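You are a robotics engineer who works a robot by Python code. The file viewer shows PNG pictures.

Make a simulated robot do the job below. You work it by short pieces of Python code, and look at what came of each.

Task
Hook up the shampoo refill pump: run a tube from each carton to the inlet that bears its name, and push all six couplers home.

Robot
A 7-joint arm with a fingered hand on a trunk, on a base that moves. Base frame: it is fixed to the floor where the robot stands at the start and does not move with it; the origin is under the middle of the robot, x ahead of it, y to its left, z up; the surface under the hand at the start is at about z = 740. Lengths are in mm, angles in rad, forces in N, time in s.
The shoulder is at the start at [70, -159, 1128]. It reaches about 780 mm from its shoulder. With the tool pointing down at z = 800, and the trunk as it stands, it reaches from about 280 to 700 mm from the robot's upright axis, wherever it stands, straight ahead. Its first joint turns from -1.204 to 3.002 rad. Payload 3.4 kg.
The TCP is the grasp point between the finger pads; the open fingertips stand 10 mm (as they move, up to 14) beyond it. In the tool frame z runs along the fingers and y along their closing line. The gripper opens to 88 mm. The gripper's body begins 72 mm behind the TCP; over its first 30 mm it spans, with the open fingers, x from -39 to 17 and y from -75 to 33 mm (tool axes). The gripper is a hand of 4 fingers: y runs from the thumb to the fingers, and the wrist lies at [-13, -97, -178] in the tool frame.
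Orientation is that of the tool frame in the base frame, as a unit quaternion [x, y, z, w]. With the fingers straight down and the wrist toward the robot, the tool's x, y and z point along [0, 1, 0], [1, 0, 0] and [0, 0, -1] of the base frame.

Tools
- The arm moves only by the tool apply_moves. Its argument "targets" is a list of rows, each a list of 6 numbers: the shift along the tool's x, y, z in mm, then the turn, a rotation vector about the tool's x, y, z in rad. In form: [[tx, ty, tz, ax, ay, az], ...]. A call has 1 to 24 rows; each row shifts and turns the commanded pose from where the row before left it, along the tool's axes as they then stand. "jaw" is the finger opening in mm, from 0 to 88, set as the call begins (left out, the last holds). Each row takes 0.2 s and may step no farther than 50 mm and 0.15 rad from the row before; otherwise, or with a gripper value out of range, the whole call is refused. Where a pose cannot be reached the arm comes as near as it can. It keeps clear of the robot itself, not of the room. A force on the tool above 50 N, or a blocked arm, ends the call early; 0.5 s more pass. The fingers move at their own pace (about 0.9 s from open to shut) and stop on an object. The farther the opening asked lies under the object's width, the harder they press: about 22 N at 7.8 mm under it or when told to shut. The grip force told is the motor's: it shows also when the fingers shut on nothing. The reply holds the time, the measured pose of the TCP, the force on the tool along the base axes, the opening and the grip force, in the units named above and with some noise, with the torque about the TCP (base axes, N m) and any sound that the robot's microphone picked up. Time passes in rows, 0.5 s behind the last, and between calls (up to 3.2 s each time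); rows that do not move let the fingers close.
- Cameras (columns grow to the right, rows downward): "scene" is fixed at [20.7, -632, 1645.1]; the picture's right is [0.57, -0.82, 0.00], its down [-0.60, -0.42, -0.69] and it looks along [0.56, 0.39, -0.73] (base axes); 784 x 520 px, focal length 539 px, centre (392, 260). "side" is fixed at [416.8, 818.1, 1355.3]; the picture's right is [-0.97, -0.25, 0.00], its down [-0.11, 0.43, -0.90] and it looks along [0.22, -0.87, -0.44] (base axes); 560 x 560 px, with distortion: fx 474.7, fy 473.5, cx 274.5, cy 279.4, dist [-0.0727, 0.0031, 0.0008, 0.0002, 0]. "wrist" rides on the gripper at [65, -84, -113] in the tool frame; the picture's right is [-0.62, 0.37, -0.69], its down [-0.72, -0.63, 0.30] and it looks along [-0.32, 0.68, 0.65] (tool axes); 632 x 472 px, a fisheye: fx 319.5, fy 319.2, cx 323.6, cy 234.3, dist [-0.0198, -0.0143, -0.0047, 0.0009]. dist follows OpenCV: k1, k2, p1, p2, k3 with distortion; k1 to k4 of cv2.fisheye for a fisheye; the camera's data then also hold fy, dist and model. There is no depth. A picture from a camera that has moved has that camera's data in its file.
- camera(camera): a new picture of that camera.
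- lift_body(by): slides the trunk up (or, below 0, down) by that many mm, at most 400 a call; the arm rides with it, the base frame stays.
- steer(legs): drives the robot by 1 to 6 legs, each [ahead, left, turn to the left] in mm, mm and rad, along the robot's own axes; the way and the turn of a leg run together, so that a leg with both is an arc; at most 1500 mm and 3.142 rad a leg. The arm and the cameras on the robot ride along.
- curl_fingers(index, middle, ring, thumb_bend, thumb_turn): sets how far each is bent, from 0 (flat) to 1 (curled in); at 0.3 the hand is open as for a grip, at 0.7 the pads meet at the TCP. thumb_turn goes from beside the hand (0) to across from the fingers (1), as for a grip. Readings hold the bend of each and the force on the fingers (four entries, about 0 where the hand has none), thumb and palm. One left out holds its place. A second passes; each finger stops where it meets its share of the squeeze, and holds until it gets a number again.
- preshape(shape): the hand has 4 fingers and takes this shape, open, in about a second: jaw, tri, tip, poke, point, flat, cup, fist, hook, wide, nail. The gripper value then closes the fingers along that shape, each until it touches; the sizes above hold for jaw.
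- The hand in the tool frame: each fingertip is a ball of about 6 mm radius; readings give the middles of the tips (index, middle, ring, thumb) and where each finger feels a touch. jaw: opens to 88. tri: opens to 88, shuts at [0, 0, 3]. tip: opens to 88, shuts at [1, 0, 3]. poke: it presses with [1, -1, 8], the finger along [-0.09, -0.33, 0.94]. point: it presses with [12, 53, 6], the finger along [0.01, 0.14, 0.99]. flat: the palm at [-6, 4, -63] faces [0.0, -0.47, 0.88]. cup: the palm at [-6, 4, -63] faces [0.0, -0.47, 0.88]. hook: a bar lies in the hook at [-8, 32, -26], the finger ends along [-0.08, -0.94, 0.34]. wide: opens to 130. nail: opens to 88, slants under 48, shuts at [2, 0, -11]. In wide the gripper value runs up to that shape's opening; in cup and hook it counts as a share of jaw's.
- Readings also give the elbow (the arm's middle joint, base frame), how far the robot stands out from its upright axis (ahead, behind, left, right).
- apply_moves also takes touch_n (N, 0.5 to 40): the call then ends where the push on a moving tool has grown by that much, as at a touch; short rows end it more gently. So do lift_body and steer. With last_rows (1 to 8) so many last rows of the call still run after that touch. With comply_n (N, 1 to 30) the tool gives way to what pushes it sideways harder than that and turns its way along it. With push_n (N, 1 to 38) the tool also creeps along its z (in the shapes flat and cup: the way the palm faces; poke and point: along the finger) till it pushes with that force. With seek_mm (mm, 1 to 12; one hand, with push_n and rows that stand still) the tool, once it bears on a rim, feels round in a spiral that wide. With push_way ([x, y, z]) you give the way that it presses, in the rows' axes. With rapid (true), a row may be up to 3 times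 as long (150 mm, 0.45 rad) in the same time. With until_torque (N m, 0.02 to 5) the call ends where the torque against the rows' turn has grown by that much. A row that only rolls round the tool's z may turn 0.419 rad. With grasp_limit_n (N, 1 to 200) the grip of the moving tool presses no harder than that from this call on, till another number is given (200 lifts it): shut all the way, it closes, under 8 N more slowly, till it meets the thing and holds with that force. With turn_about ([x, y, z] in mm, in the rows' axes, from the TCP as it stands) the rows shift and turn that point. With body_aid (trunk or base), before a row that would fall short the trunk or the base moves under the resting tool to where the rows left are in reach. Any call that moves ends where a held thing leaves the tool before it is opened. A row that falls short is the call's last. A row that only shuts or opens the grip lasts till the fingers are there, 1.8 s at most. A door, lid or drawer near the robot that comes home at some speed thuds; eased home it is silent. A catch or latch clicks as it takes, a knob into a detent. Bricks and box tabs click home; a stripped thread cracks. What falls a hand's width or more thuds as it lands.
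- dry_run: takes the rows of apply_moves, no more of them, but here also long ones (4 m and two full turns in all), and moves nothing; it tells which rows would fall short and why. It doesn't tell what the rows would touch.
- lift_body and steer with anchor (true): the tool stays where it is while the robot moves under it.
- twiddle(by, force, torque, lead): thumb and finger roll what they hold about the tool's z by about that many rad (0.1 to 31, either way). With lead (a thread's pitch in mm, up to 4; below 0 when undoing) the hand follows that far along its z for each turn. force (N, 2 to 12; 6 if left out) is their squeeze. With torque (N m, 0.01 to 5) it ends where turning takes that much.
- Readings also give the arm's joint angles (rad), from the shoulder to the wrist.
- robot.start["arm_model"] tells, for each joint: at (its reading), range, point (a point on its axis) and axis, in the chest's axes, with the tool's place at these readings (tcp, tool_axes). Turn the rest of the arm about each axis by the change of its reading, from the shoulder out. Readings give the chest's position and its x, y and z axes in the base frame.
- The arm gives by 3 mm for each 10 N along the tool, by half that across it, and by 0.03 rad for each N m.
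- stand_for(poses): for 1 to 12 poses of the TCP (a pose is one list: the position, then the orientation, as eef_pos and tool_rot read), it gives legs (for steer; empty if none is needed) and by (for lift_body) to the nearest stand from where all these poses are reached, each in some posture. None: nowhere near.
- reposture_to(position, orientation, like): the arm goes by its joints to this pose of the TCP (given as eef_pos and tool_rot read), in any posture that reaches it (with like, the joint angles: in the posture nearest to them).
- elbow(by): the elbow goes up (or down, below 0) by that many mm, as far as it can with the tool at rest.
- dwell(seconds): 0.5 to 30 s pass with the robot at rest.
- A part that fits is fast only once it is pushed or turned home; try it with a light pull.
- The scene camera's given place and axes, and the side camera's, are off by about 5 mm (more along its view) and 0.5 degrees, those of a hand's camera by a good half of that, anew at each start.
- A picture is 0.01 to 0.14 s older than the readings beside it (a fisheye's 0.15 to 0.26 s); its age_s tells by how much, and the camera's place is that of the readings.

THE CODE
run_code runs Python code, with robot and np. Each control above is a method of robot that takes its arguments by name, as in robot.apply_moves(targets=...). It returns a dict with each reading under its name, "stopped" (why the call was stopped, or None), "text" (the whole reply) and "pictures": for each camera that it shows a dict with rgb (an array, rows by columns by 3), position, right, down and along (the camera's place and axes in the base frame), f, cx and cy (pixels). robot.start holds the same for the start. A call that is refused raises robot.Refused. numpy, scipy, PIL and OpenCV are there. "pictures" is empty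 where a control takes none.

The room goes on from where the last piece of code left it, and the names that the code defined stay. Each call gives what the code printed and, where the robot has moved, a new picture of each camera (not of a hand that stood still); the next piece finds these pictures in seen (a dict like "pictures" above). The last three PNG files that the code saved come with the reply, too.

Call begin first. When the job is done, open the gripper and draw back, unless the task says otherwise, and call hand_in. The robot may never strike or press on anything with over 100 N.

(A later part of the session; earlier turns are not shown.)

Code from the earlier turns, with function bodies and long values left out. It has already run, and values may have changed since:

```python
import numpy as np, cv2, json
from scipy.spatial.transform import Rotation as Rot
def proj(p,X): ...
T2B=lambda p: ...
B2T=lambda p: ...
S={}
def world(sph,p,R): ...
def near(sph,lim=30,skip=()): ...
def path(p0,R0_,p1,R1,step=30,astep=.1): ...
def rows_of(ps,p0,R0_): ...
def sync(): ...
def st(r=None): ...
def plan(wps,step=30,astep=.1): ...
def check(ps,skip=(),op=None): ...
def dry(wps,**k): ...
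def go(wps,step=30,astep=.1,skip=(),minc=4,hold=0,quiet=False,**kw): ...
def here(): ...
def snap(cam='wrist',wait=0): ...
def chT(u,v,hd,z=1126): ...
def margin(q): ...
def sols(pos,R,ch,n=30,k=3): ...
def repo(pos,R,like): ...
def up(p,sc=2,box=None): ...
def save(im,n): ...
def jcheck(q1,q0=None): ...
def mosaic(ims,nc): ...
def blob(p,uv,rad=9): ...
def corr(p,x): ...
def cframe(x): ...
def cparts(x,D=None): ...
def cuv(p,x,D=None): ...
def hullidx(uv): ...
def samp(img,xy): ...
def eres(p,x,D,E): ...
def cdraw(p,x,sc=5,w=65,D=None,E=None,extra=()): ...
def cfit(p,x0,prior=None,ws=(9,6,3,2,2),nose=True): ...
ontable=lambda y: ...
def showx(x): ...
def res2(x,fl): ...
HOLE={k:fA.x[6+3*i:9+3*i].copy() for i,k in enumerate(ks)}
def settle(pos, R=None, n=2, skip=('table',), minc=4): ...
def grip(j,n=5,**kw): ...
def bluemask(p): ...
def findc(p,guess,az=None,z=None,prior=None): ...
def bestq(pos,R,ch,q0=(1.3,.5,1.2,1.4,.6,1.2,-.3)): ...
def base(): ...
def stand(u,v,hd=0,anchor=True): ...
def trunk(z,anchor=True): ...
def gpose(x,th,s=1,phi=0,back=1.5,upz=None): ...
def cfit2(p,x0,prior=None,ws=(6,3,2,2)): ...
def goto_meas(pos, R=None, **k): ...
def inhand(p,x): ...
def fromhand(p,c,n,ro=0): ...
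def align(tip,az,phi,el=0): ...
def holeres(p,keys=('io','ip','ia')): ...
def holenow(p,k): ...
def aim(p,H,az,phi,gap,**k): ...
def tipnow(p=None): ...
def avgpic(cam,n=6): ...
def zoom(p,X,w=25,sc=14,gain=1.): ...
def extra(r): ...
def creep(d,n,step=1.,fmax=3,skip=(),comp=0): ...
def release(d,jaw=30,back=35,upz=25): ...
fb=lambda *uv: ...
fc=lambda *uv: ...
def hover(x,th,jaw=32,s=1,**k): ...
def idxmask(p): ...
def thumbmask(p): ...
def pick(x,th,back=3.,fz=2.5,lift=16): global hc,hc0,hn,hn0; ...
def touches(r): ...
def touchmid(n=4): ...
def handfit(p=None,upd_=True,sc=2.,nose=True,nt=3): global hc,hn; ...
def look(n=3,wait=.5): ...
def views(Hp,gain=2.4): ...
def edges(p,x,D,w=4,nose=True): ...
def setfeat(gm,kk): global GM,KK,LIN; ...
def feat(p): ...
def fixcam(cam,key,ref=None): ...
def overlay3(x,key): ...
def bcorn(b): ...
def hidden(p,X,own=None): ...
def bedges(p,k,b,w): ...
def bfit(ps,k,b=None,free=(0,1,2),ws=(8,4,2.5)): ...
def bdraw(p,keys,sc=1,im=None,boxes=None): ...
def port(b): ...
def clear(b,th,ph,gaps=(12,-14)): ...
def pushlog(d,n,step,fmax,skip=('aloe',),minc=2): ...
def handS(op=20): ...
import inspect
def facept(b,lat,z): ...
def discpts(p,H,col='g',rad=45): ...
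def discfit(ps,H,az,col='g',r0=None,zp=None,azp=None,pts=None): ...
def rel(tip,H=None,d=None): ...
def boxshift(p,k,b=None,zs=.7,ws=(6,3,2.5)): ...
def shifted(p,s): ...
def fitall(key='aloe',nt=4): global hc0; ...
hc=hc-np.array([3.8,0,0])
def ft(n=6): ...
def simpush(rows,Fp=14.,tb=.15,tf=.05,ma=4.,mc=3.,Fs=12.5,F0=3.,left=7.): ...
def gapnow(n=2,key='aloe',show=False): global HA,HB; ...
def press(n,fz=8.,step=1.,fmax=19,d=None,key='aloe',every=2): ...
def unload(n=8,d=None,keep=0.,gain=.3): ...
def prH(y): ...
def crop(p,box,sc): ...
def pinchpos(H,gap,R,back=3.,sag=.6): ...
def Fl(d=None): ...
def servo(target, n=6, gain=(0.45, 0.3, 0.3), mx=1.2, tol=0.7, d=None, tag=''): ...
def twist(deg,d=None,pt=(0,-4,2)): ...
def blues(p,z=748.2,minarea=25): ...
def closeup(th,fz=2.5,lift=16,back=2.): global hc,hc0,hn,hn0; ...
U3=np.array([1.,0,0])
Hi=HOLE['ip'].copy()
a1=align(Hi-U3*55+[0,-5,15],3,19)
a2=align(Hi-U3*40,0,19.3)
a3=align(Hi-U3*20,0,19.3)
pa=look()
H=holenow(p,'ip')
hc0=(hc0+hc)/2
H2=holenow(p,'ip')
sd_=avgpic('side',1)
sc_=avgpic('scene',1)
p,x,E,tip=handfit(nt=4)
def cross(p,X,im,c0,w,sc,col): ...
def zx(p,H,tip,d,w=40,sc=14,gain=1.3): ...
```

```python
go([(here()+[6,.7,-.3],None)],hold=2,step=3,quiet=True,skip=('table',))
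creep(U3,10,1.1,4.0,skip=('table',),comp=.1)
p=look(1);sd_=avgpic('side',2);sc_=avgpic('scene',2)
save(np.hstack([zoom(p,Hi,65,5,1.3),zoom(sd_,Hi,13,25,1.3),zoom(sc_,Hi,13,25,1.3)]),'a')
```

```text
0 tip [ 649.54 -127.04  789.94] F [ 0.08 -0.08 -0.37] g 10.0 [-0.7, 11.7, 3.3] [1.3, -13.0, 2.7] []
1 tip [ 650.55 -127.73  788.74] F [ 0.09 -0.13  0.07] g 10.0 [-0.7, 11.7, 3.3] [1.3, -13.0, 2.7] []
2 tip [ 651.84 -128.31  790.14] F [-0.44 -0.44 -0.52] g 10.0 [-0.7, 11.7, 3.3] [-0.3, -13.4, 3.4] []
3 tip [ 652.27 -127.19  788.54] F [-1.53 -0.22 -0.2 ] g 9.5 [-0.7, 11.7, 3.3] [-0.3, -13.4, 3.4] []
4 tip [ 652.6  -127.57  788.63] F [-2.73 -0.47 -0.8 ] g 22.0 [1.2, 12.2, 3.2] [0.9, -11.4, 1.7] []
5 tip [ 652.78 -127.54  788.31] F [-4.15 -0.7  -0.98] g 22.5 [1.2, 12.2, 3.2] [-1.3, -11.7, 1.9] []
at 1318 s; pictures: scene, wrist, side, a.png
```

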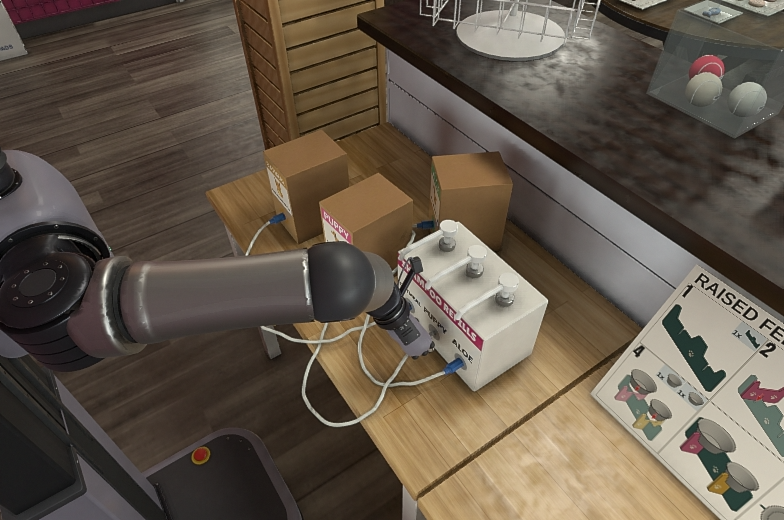

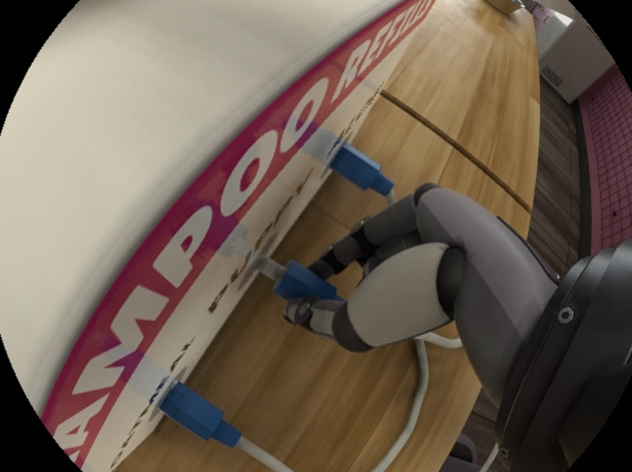

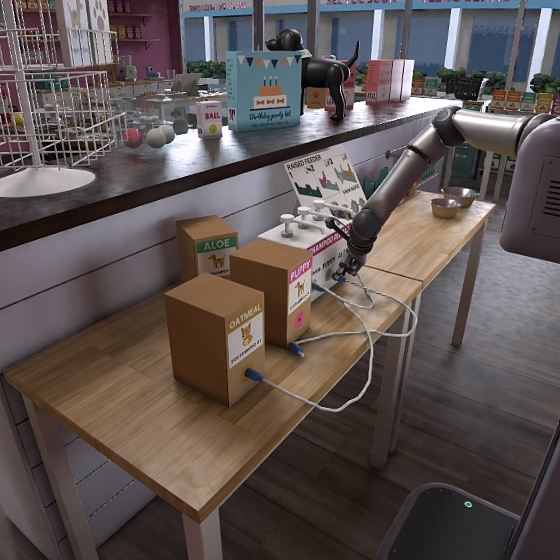

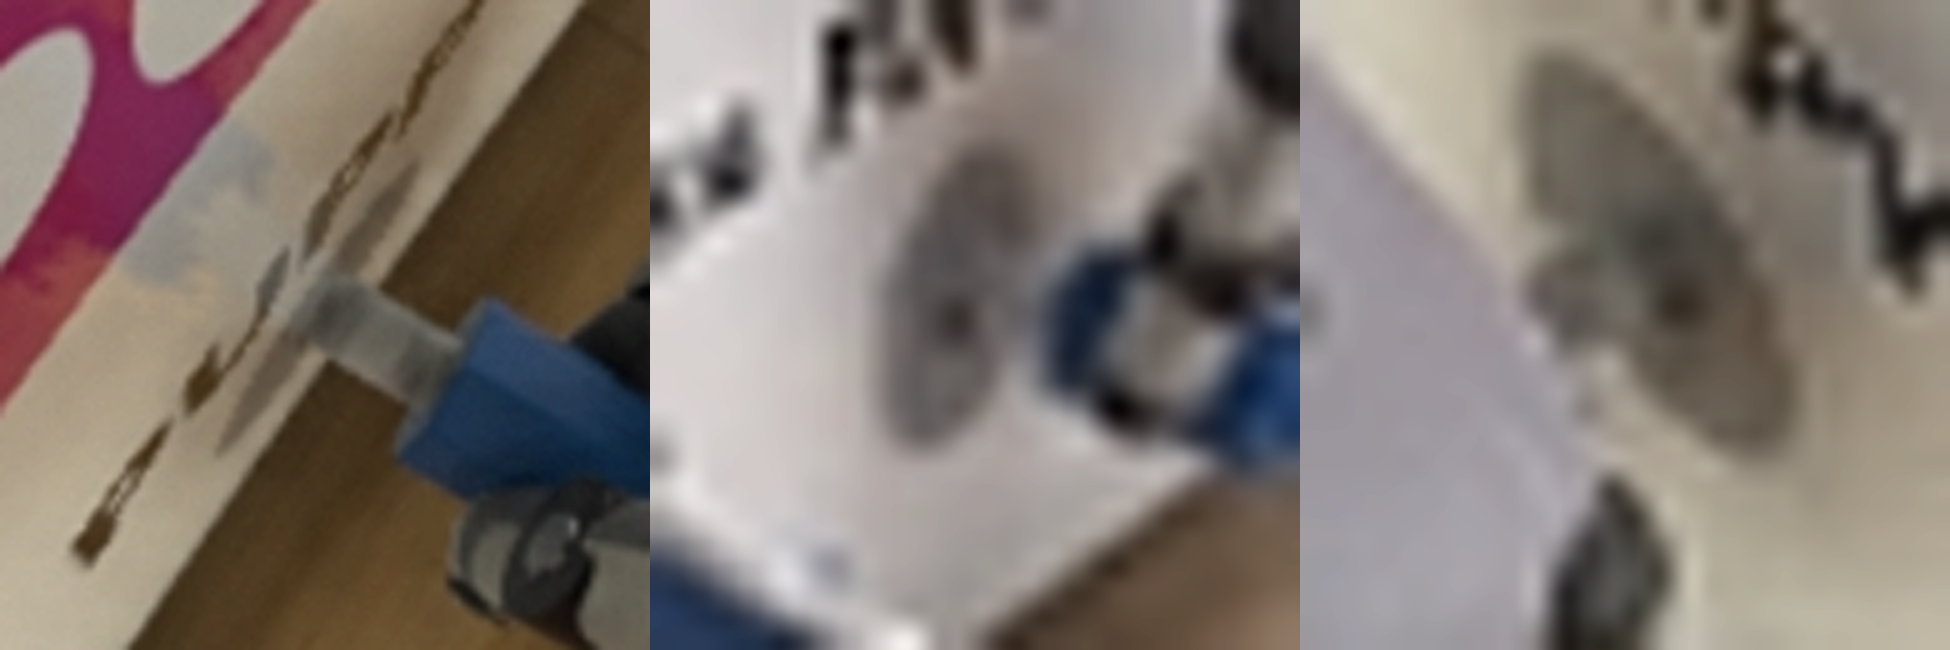

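```python
go([(here()-U3*9.5,None)],hold=2,step=3,quiet=True,skip=('table',))
p,x,E,tip=handfit(nt=5);rel(tip,Hi,U3)
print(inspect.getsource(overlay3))
overlay3(x,'ip')
save(zx(p,Hi,tip,U3,40,10),'b')
```

```text
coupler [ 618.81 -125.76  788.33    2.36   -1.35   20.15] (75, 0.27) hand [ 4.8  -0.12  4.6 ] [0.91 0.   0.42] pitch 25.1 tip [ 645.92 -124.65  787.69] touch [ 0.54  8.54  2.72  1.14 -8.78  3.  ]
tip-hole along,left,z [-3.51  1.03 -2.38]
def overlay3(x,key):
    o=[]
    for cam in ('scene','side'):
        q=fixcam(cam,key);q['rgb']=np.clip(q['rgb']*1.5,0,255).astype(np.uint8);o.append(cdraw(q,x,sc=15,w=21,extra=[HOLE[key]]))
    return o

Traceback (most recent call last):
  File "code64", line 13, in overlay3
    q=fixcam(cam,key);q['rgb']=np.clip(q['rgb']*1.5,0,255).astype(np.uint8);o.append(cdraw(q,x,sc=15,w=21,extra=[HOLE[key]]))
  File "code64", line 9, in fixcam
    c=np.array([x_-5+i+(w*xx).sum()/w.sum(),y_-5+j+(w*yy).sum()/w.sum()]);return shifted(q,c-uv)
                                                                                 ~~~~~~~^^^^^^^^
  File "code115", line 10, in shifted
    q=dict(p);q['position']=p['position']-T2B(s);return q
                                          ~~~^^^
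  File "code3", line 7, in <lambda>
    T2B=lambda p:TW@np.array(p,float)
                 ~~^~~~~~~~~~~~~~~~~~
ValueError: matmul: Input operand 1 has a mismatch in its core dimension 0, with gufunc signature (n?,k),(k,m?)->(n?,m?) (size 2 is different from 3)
at 1326 s; pictures: scene, wrist, side
```

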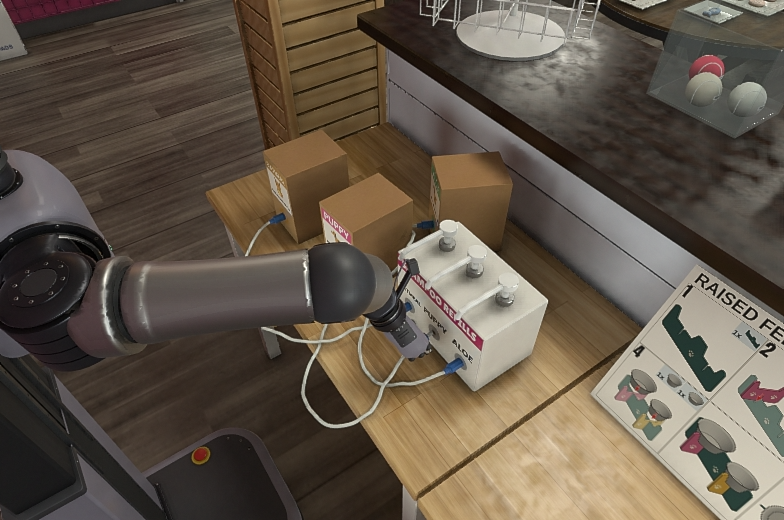

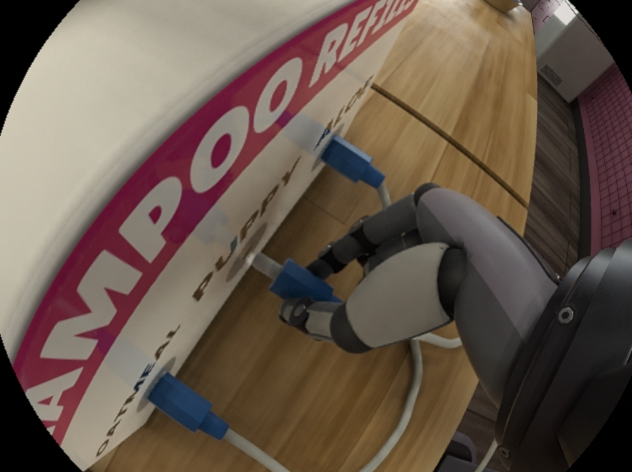

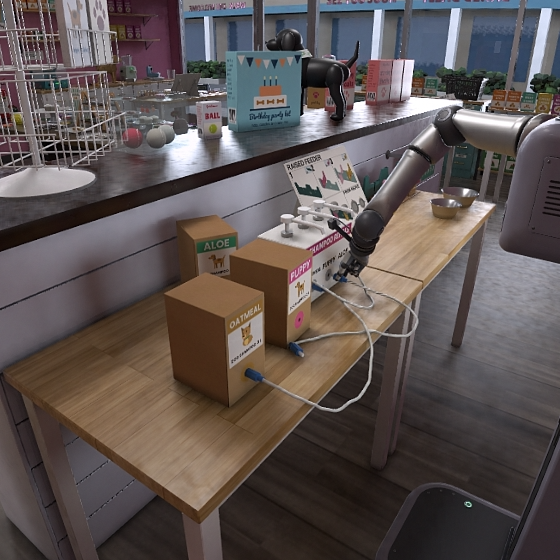

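```python
def shifted(p,s):
    q=dict(p)
    if len(s)==2: q['cx']=p['cx']+s[0];q['cy']=p['cy']+s[1]
    else: q['position']=p['position']-T2B(s)
    return q
go([(here()-U3*7,None)],hold=2,step=3,quiet=True,skip=('table',))
p,x,E,tip=handfit(nt=5);rel(tip,Hi,U3);H=holenow(p,'ip');rel(tip,H,U3)
o=overlay3(x,'ip');save(np.hstack(o),'a')
save(zx(p,Hi,tip,U3,40,10),'b')
```

```text
coupler [ 612.78 -127.64  791.75    1.2    -1.12   22.79] (86, 0.32) hand [ 5.41 -1.03  3.37] [0.91 0.02 0.41] pitch 24.4 tip [ 639.91 -127.06  791.22] touch [  1.18   8.02   3.3    1.8  -10.08   2.92]
tip-hole along,left,z [-9.52 -1.39  1.15]
hole not seen
tip-hole along,left,z [-9.52 -1.39  1.15]
at 1338 s; pictures: scene, wrist, side, a.png, b.png
```

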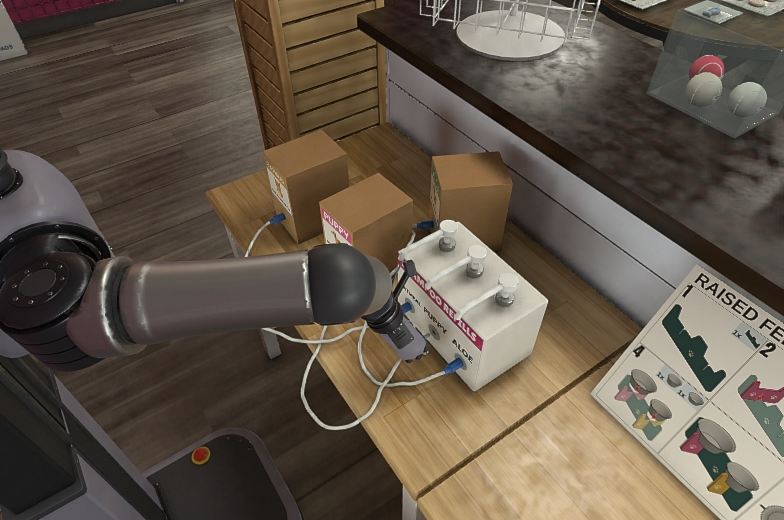

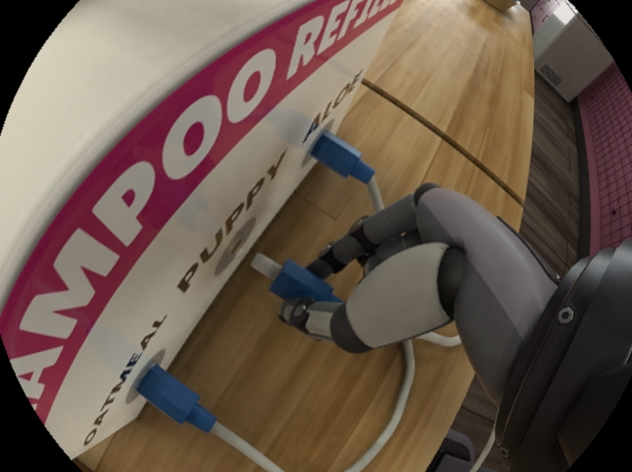

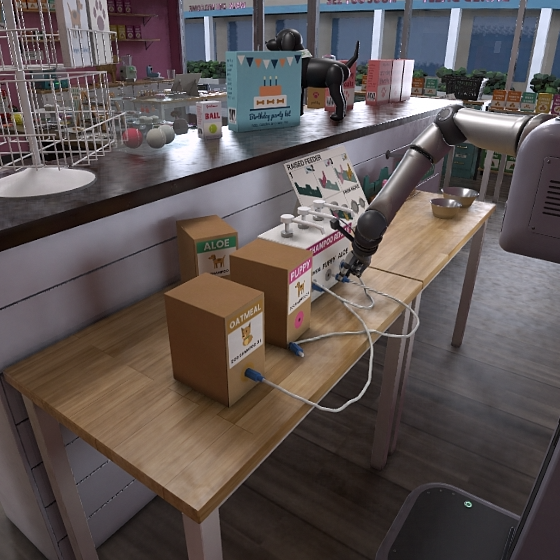

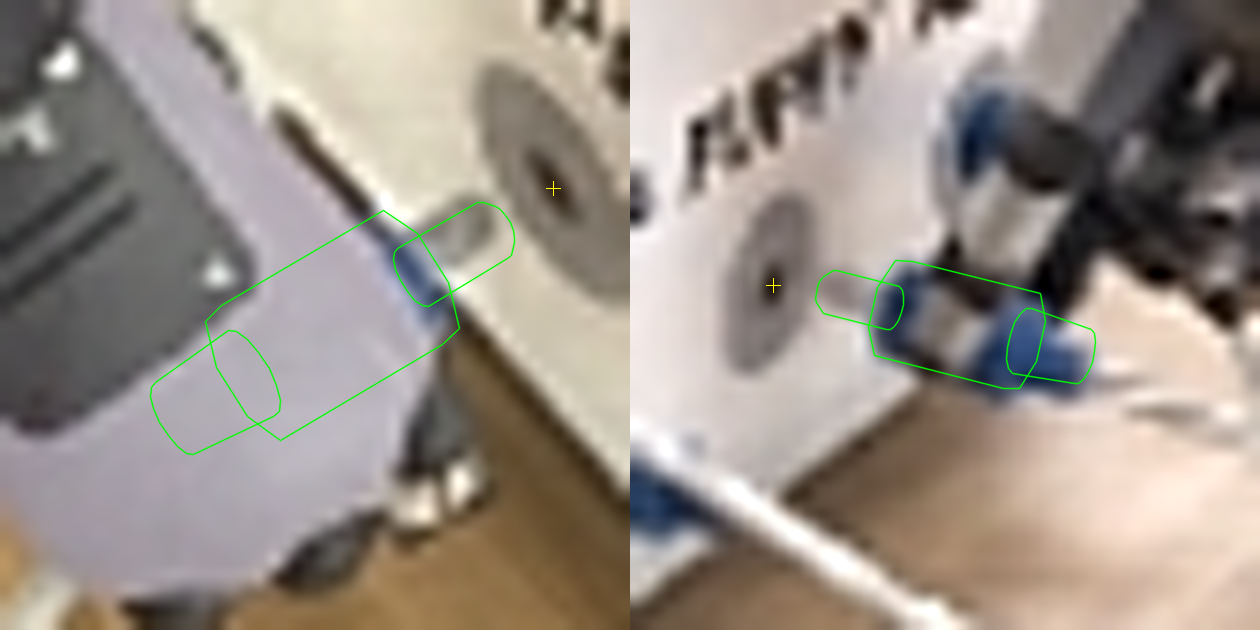

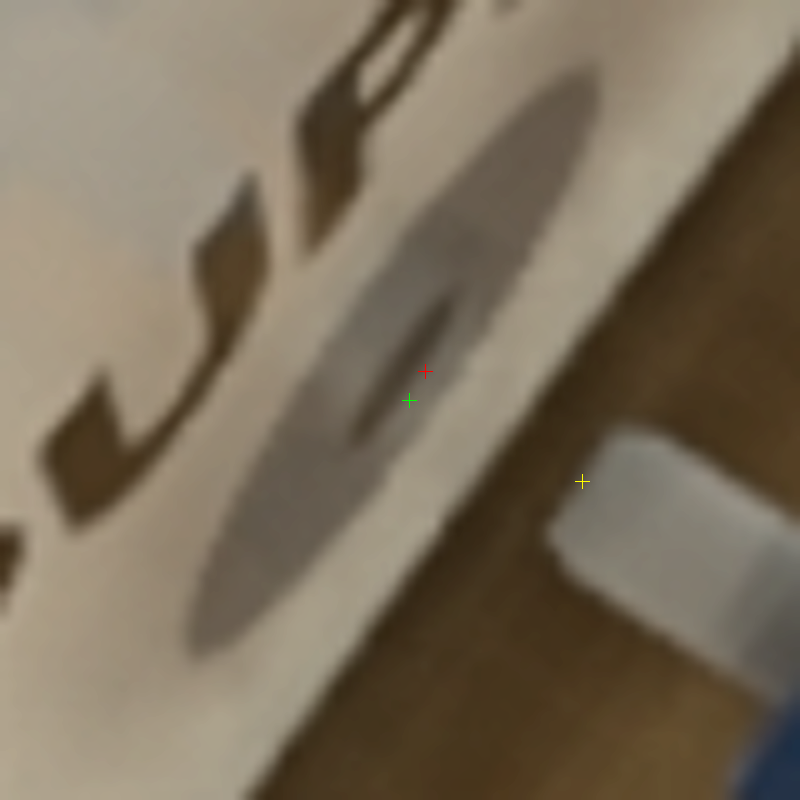

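```python
def pitchabout(P0,deg,d,shift=(0,0,0),**k):
    Q=Rot.from_rotvec(T2B(np.cross(d,[0,0,1]))*np.radians(deg)).as_matrix()
    c=T2B(P0)+S['cp']-p['tp']
    return go([(B2T(c+Q@(S['cp']-c))+np.array(shift),Q@S['cR'])],hold=2,astep=.03,step=3,skip=('table',),**k)
pitchabout(tip,-3.5,U3,(0,0,-2.2))
p,x,E,tip=handfit(nt=4);rel(tip,Hi,U3)
o=overlay3(x,'ip');save(np.hstack(o),'a')
save(zx(p,Hi,tip,U3,40,10),'b')
```

```text
T [ 607.62 -128.18  791.9 ] err [ 2.33 -0.05  0.32] aerr [ 0.15  0.26 -0.11] F [ 0.07 -0.34  0.21] op 12.3 g 9.8 q [ 1.69  0.54  0.62  1.62  1.11  0.89 -0.03] ['touch: [[1.3, 7.9, 2.7], -, -, [1.8, -9.9, 3.0]]']
coupler [ 613.01 -126.55  790.26    1.1    -3.91   23.17] (87, 0.3) hand [ 5.55 -0.96  3.67] [0.92 0.02 0.4 ] pitch 23.8 tip [ 640.08 -126.04  788.41] touch [  0.88   8.18   3.15   1.9  -10.1    2.8 ]
tip-hole along,left,z [-9.35 -0.36 -1.66]
at 1348 s; pictures: scene, wrist, side, a.png, b.png
```

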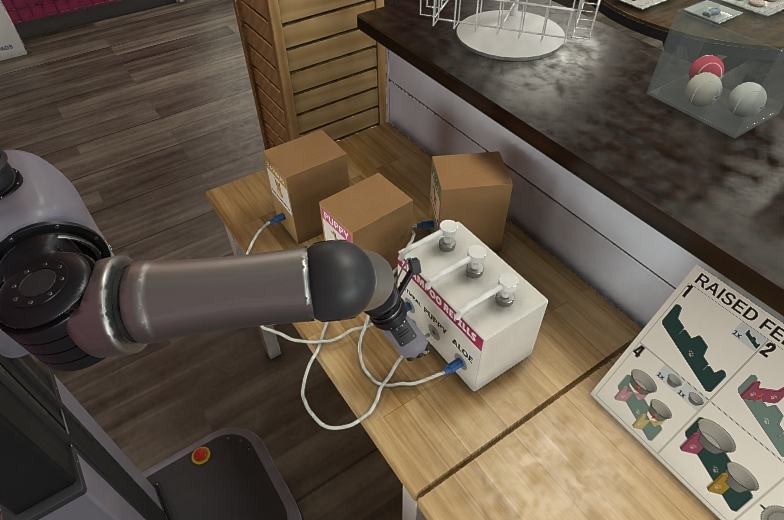

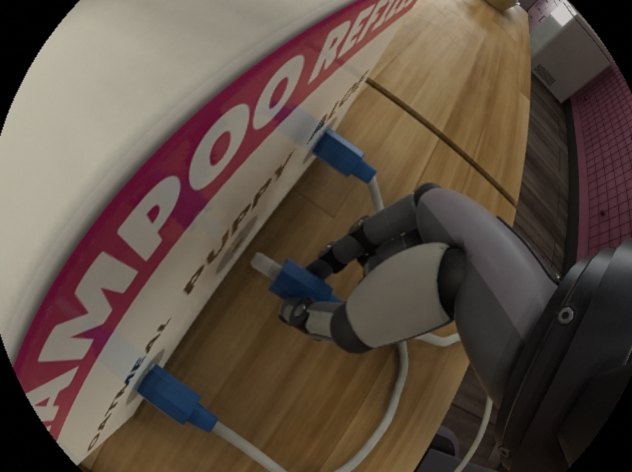

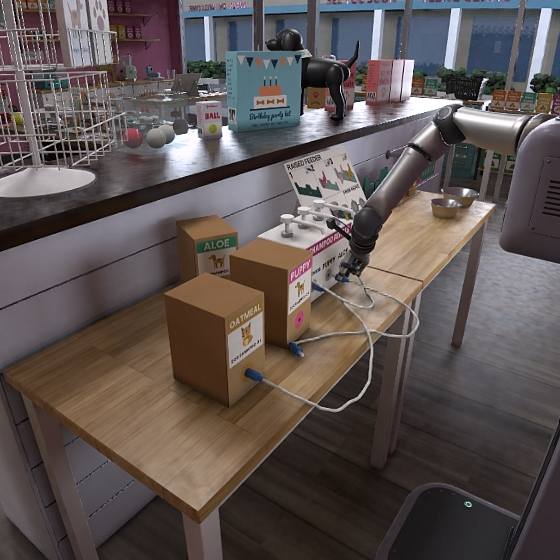

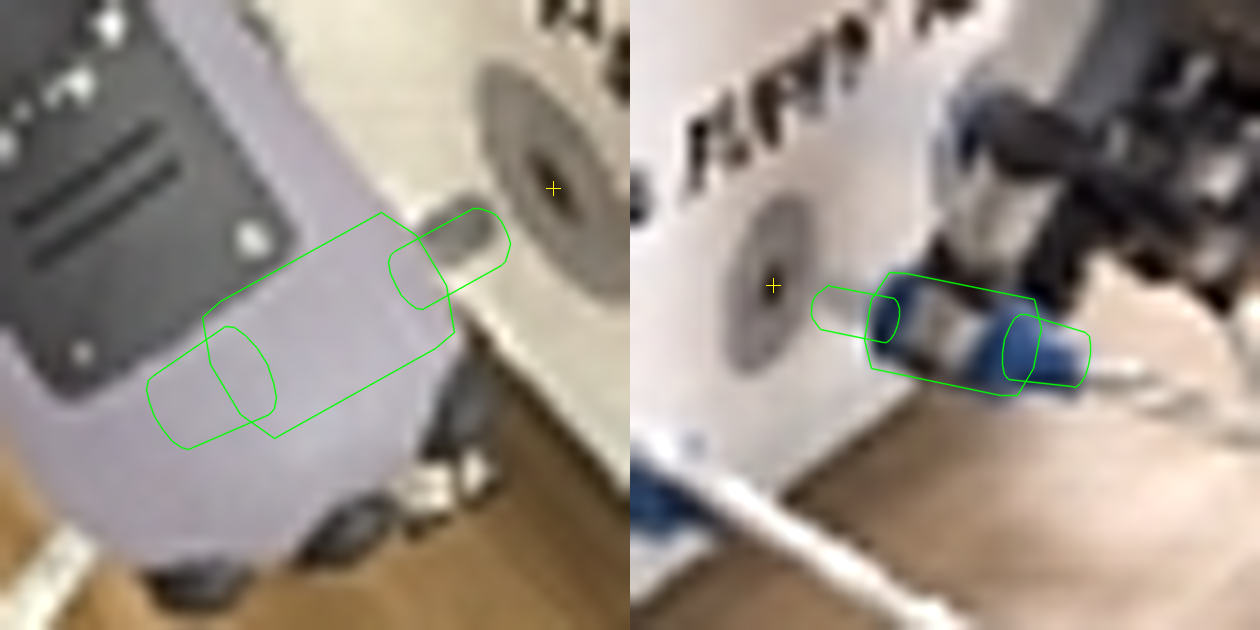

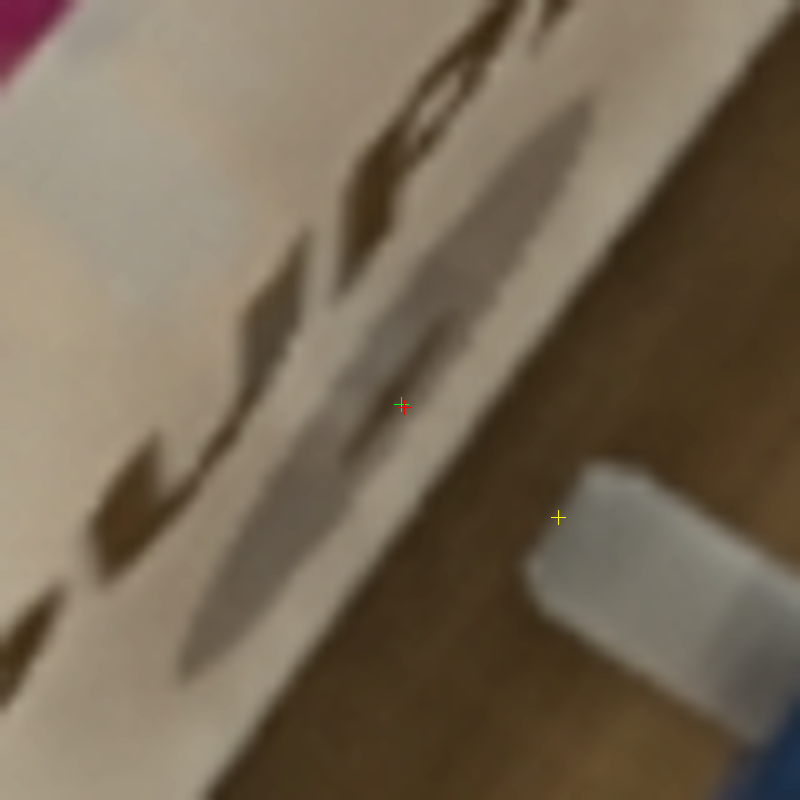

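```python
print(near(world(handS(10),S['p']+T2B([26,0,0]),S['R']),30,('table',)))
go([(here()+[7.5,-.3,0],None)],hold=2,step=3,quiet=True,skip=('table',))
creep(U3,10,1.1,3.5,skip=('table',),comp=.1)
p=look(1);sd_=avgpic('side',2);sc_=avgpic('scene',2)
save(np.hstack([zoom(p,Hi,65,5,1.3),zoom(sd_,Hi,13,25,1.3),zoom(sc_,Hi,13,25,1.3)]),'a')
```

```text
{'pump': (7.8, 57), 'sp0': (6.7, 56), 'sp1': (5.0, 57)}
0 tip [ 647.57 -126.47  788.6 ] F [ 0.29  0.05 -0.44] g 10.1 [1.7, 11.6, 2.8] [1.7, -14.0, 2.3] []
1 tip [ 648.56 -126.9   789.22] F [-0.15 -0.29 -0.22] g 10.0 [1.7, 11.6, 2.8] [1.7, -14.0, 2.3] []
2 tip [ 650.77 -126.8   788.52] F [ 0.13  0.06 -0.22] g 10.1 [1.7, 11.6, 2.8] [1.7, -14.0, 2.3] []
3 tip [ 651.9  -126.38  788.72] F [-0.43 -0.45 -0.3 ] g 10.3 [1.7, 11.6, 2.8] [1.7, -14.0, 2.3] []
4 tip [ 652.9  -126.71  789.11] F [-1.45 -0.32 -0.61] g 10.3 [0.2, 11.4, 2.8] [1.7, -14.0, 2.3] []
5 tip [ 654.65 -126.25  789.01] F [-0.45  0.31 -0.15] g 10.2 [0.2, 11.4, 2.8] [1.7, -14.0, 2.3] []
6 tip [ 654.66 -126.57  788.41] F [-0.35 -0.1  -0.14] g 10.0 [0.2, 11.4, 2.8] [1.6, -12.5, 3.4] []
7 tip [ 656.62 -128.03  788.93] F [-1.07 -0.22 -0.48] g 9.9 [0.2, 11.4, 2.8] [1.6, -12.5, 3.4] []
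8 tip [ 655.77 -127.28  788.6 ] F [-2.15 -0.98 -0.37] g 22.6 [0.2, 11.4, 2.8] [1.6, -12.5, 3.4] []
9 tip [ 657.17 -127.58  788.72] F [-3.03 -0.75 -0.19] g 21.9 [1.9, 10.7, 2.8] [1.6, -12.5, 3.4] []
at 1361 s; pictures: scene, wrist, side, a.png
```

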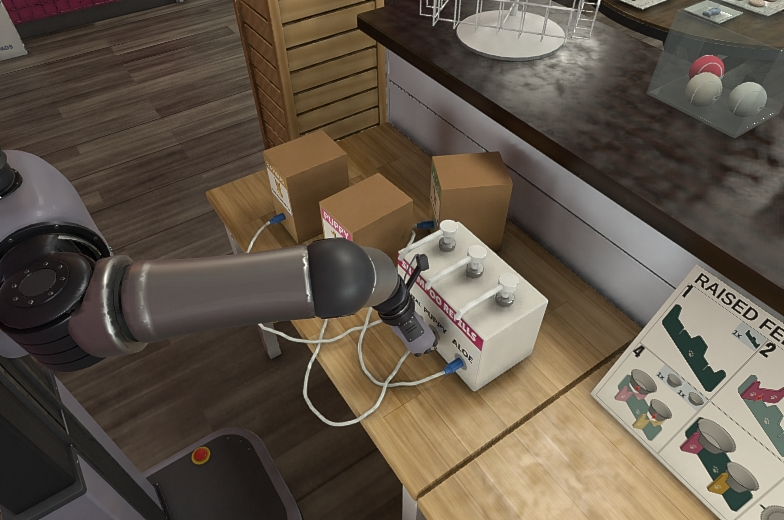

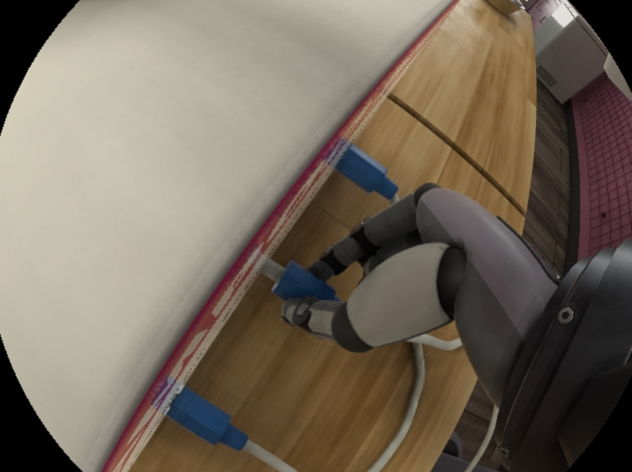

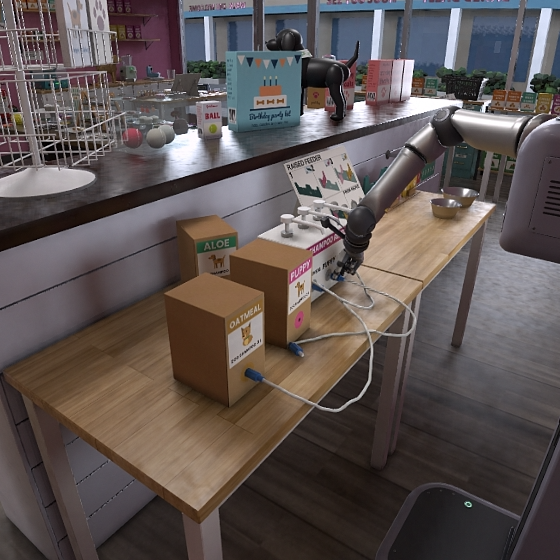

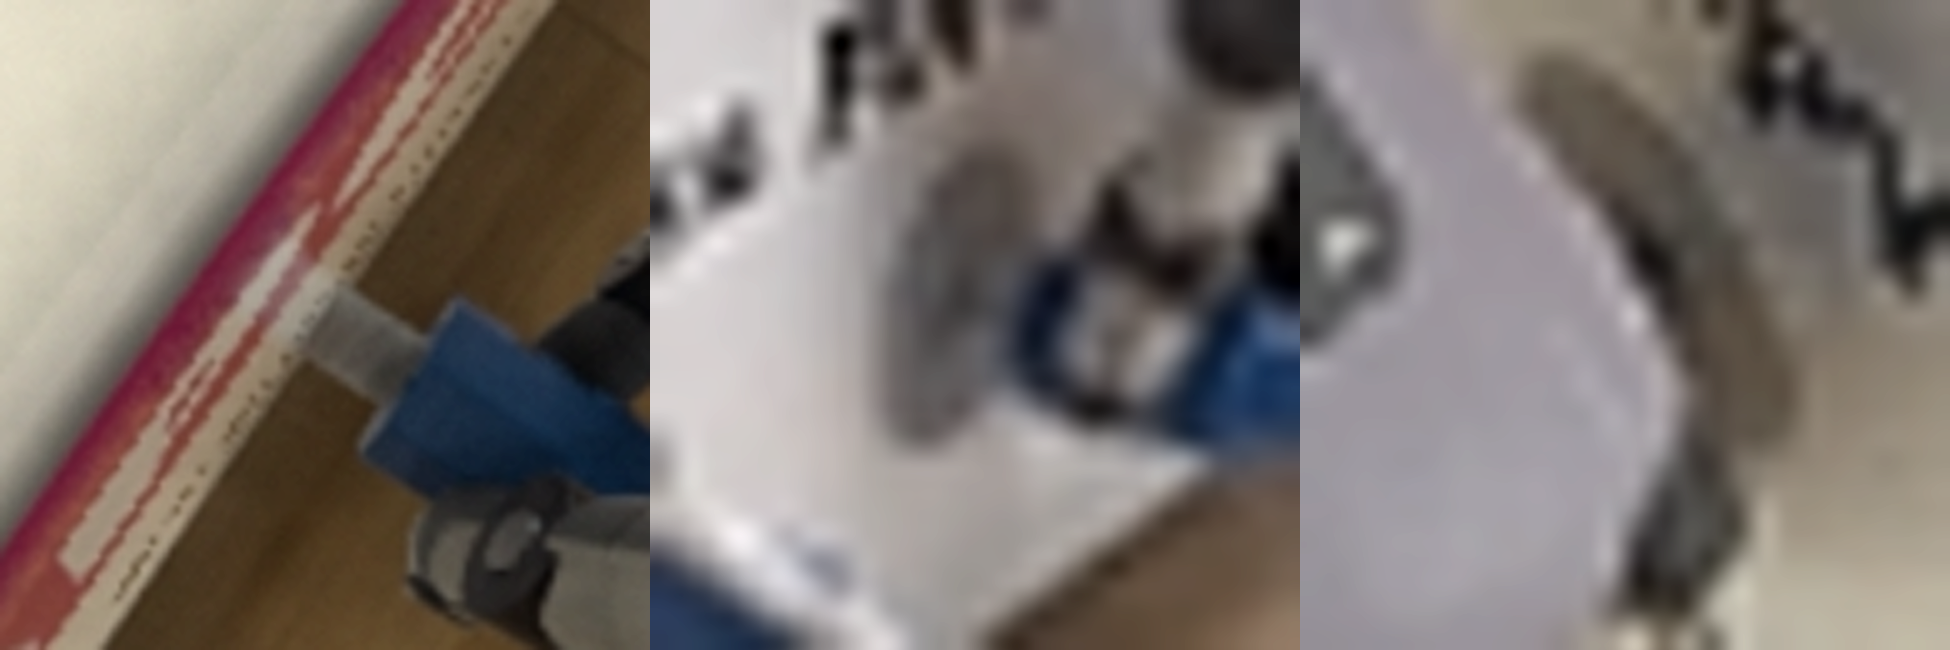

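```python
creep(U3,19,1.0,18,skip=('table',),comp=.15)
print(B2T(S['r']['torque']))
p=look(1);save(zoom(p,Hi,65,8,1.3),'a')
```

```text
0 tip [ 658.33 -127.24  788.12] F [-4.19 -0.5  -0.1 ] g 21.8 [1.9, 10.7, 2.8] [0.0, -13.0, 3.0] []
1 tip [ 658.74 -127.49  788.15] F [-4.59 -0.77 -0.36] g 22.2 [1.9, 10.7, 2.8] [0.0, -13.0, 3.0] []
2 tip [ 659.34 -127.37  788.45] F [-5.18 -0.74 -0.61] g 22.3 [1.9, 10.7, 2.8] [0.0, -13.0, 3.0] []
3 tip [ 660.52 -126.84  786.82] F [-4.61 -0.03 -0.05] g 22.1 [1.9, 10.7, 2.8] [1.0, -13.3, 3.3] []
4 tip [ 660.75 -126.86  787.02] F [-4.92 -0.01 -0.09] g 22.1 [1.9, 10.7, 2.8] [1.0, -13.3, 3.3] []
5 tip [ 661.07 -127.14  787.15] F [-5.9   0.29 -0.46] g 22.1 [1.9, 10.7, 2.8] [-0.5, -12.4, 3.2] []
6 tip [ 661.75 -127.53  788.35] F [-8.03  0.51 -0.07] g 22.1 [0.2, 10.7, 3.2] [-0.5, -12.4, 3.2] []
7 tip [ 661.81 -127.4   788.35] F [-8.38  0.36  0.26] g 21.6 [0.2, 10.7, 3.2] [-0.5, -12.4, 3.2] []
8 tip [ 662.29 -127.55  788.06] F [-9.84  0.49  0.16] g 21.8 [0.2, 10.7, 3.2] [-0.5, -12.4, 3.2] []
9 tip [ 662.49 -127.8   788.26] F [-10.31   0.43   0.15] g 21.8 [0.2, 10.7, 3.2] [1.4, -13.3, 3.1] []
10 tip [ 662.96 -127.62  787.86] F [-11.48   0.07   1.23] g 22.4 [0.2, 10.7, 3.2] [1.4, -13.3, 3.1] []
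11 tip [ 662.99 -126.86  786.36] F [-12.13   0.41   1.72] g 22.1 [0.2, 10.7, 3.2] [1.4, -13.3, 3.1] []
12 tip [ 663.3  -126.85  786.26] F [-13.14   0.39   2.  ] g 21.7 [0.2, 10.7, 3.2] [-0.1, -12.9, 2.9] []
13 tip [ 663.65 -126.13  787.58] F [-14.2   -0.15   1.36] g 21.5 [0.2, 10.7, 3.2] [-0.1, -12.9, 2.9] []
14 tip [ 664.29 -126.42  788.68] F [-15.72   0.24   0.46] g 22.3 [0.2, 10.7, 3.2] [0.2, -13.0, 3.0] []
15 tip [ 666.99 -125.02  788.56] F [-11.73   0.59   0.34] g 22.4 [0.2, 10.7, 3.2] [0.2, -13.0, 3.0] ['heard: snap']
[-0.01  0.04  0.  ]
at 1376 s; pictures: scene, wrist, side, a.png
```

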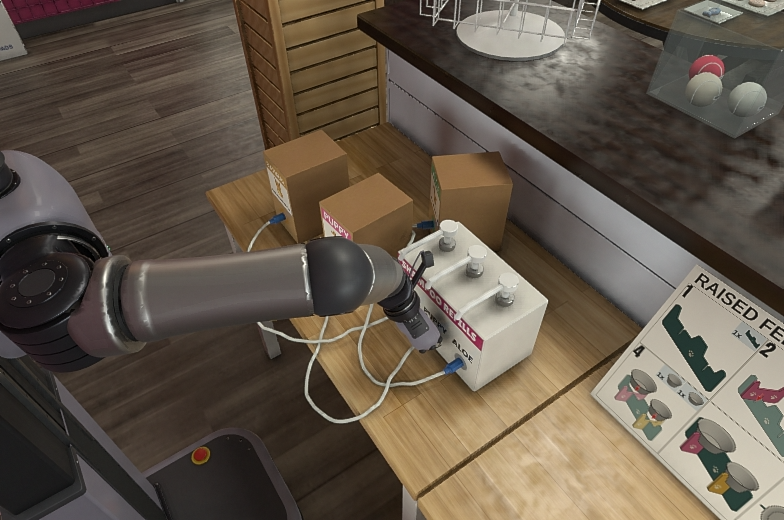

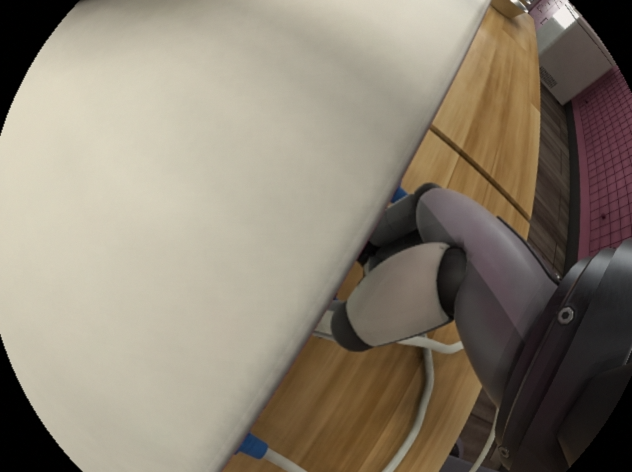

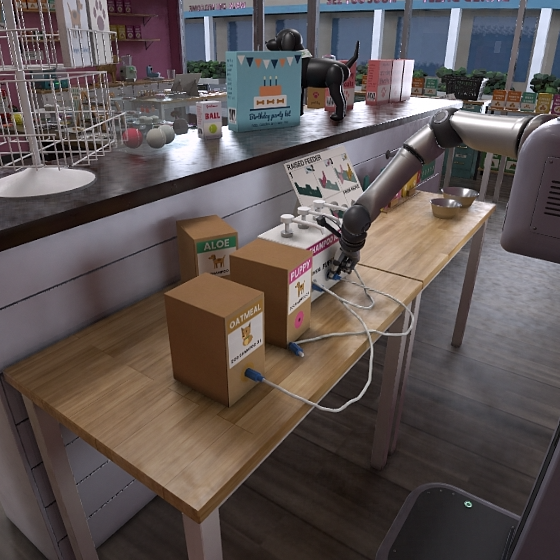

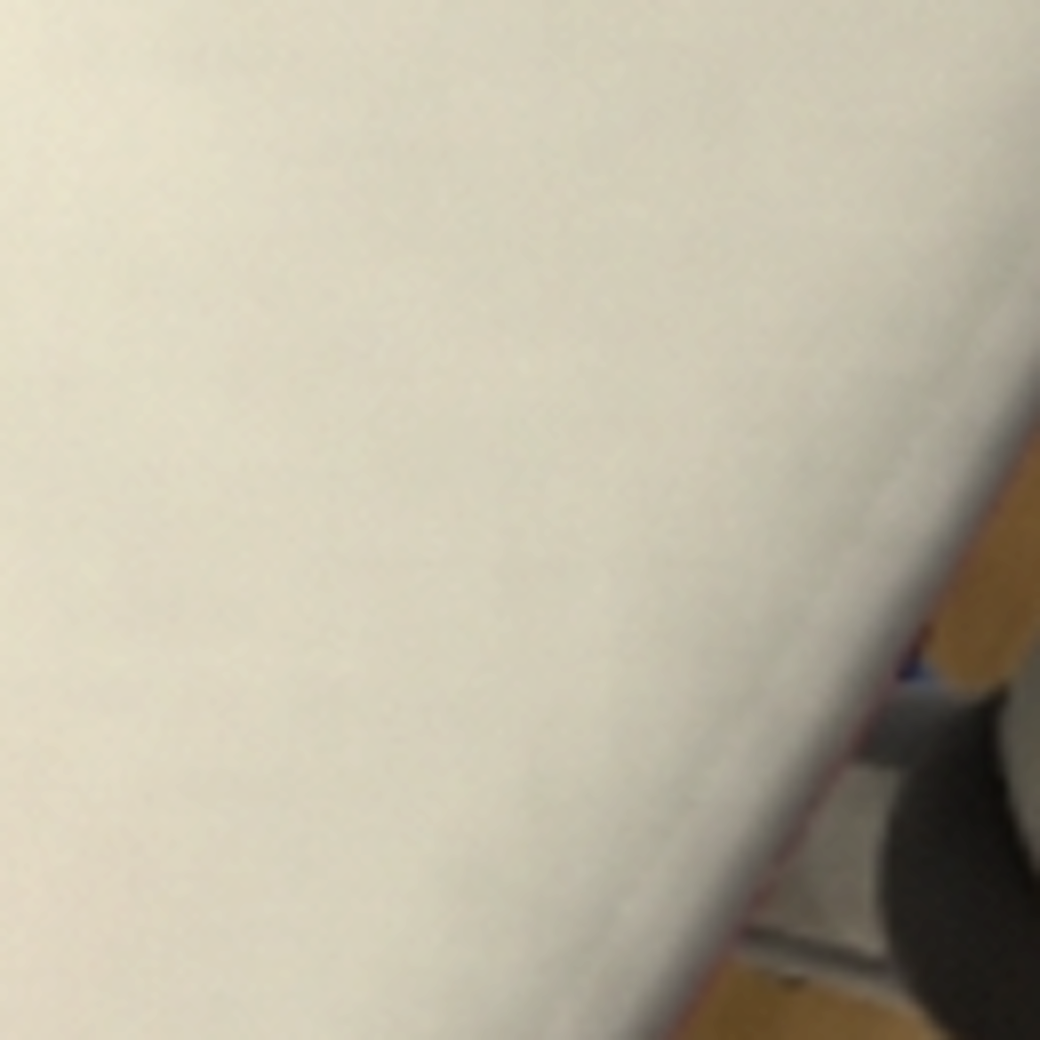

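```python
HB=Hi.copy()
servo((14.5,0,0),3,d=U3);servo((0,0,0),6,mx=2.,d=U3,tol=1.2);servo((-6,0,0),5,mx=1.5,d=U3);servo((0,0,0),4,mx=1.5,d=U3,tol=1.2);sync()
grip(30,5)
go([(here()+[-20,0,6],None),(here()+[-45,0,20],None),(here()+[-70,0,40],None)],step=8,minc=0,skip=('table',))
p=look();save(zoom(p,Hi-U3*15,65,8,1.3),'a')
```

```text
0 tcp [-15.6  -1.3   1.7] F [13.2  1.1  0.5] 22.0 [0.2, 10.7, 3.2] [0.2, -13.0, 3.0] []
 1 tcp [-14.8  -2.7   1.7] F [14.6 -0.5  0.2] 22.1 [0.2, 10.7, 3.2] [0.2, -13.0, 3.0] []
 0 tcp [-15.2  -2.7   1.7] F [11.5  0.3 -0.3] 22.2 [0.2, 10.7, 3.2] [2.3, -12.6, 3.3] []
 1 tcp [-16.   -2.2   2.3] F [ 8.4  0.3 -0.1] 21.4 [0.2, 10.7, 3.2] [2.3, -12.6, 3.3] []
 2 tcp [-16.2  -2.2   2.4] F [ 5.4  0.5 -0.3] 21.9 [0.2, 10.7, 3.2] [2.3, -12.6, 3.3] []
 3 tcp [-16.5  -2.2   2.4] F [ 4.  -0.2 -0.9] 21.6 [0.2, 10.7, 3.2] [2.3, -12.6, 3.3] []
 4 tcp [-16.1  -2.    1.3] F [ 1.   0.1 -0.5] 10.1 [0.2, 10.7, 3.2] [2.3, -12.6, 3.3] []
 0 tcp [-16.7  -2.3   1.3] F [-1.7  0.2 -0.5] 17.7 [1.7, 10.7, 4.0] [2.3, -12.6, 3.3] []
 1 tcp [-16.6  -1.7   1.4] F [-5.9  0.3  0.1] 22.1 [1.6, 10.6, 3.5] [2.3, -12.6, 3.3] []
 0 tcp [-16.3  -1.7   1.2] F [-4.   0.8  1.5] 22.5 [1.6, 10.6, 3.5] [2.3, -12.6, 3.3] []
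 1 tcp [-16.6  -1.9   3.1] F [-2.3  1.   0.7] 22.1 [-0.5, 11.1, 2.9] [2.3, -12.6, 3.3] []
 2 tcp [-16.2  -2.2   3.4] F [-0.6 -0.8  0.8] 10.0 [-0.8, 11.3, 3.7] [1.6, -12.3, 2.5] []
T [ 633.13 -127.48  793.2 ] err [-0.14  0.37 -0.3 ] aerr [-0.04 -0.01  0.13] F [ 0.04 -0.44  0.04] op 29.7 g 0.1 q [ 1.66  0.49  0.65  1.5   1.2   0.86 -0.14] 
  tips [[-0.1, 20.7, 3.6], [-6.6, -3.4, -39.3], [-21.1, -6.2, -46.0], [0.6, -20.9, 2.8]] [0.1, 0.1, 0.1, 0.0, 0.1, 0.0]
T [ 562.33 -127.52  832.6 ] err [-0.94  0.33 -0.9 ] aerr [ 0.   -0.13  0.09] F [-0.09 -0.04  0.  ] op 29.7 g 0.1 q [1.85 0.64 0.57 1.91 1.05 0.98 0.07]
at 1394 s; pictures: scene, wrist, side, a.png
```

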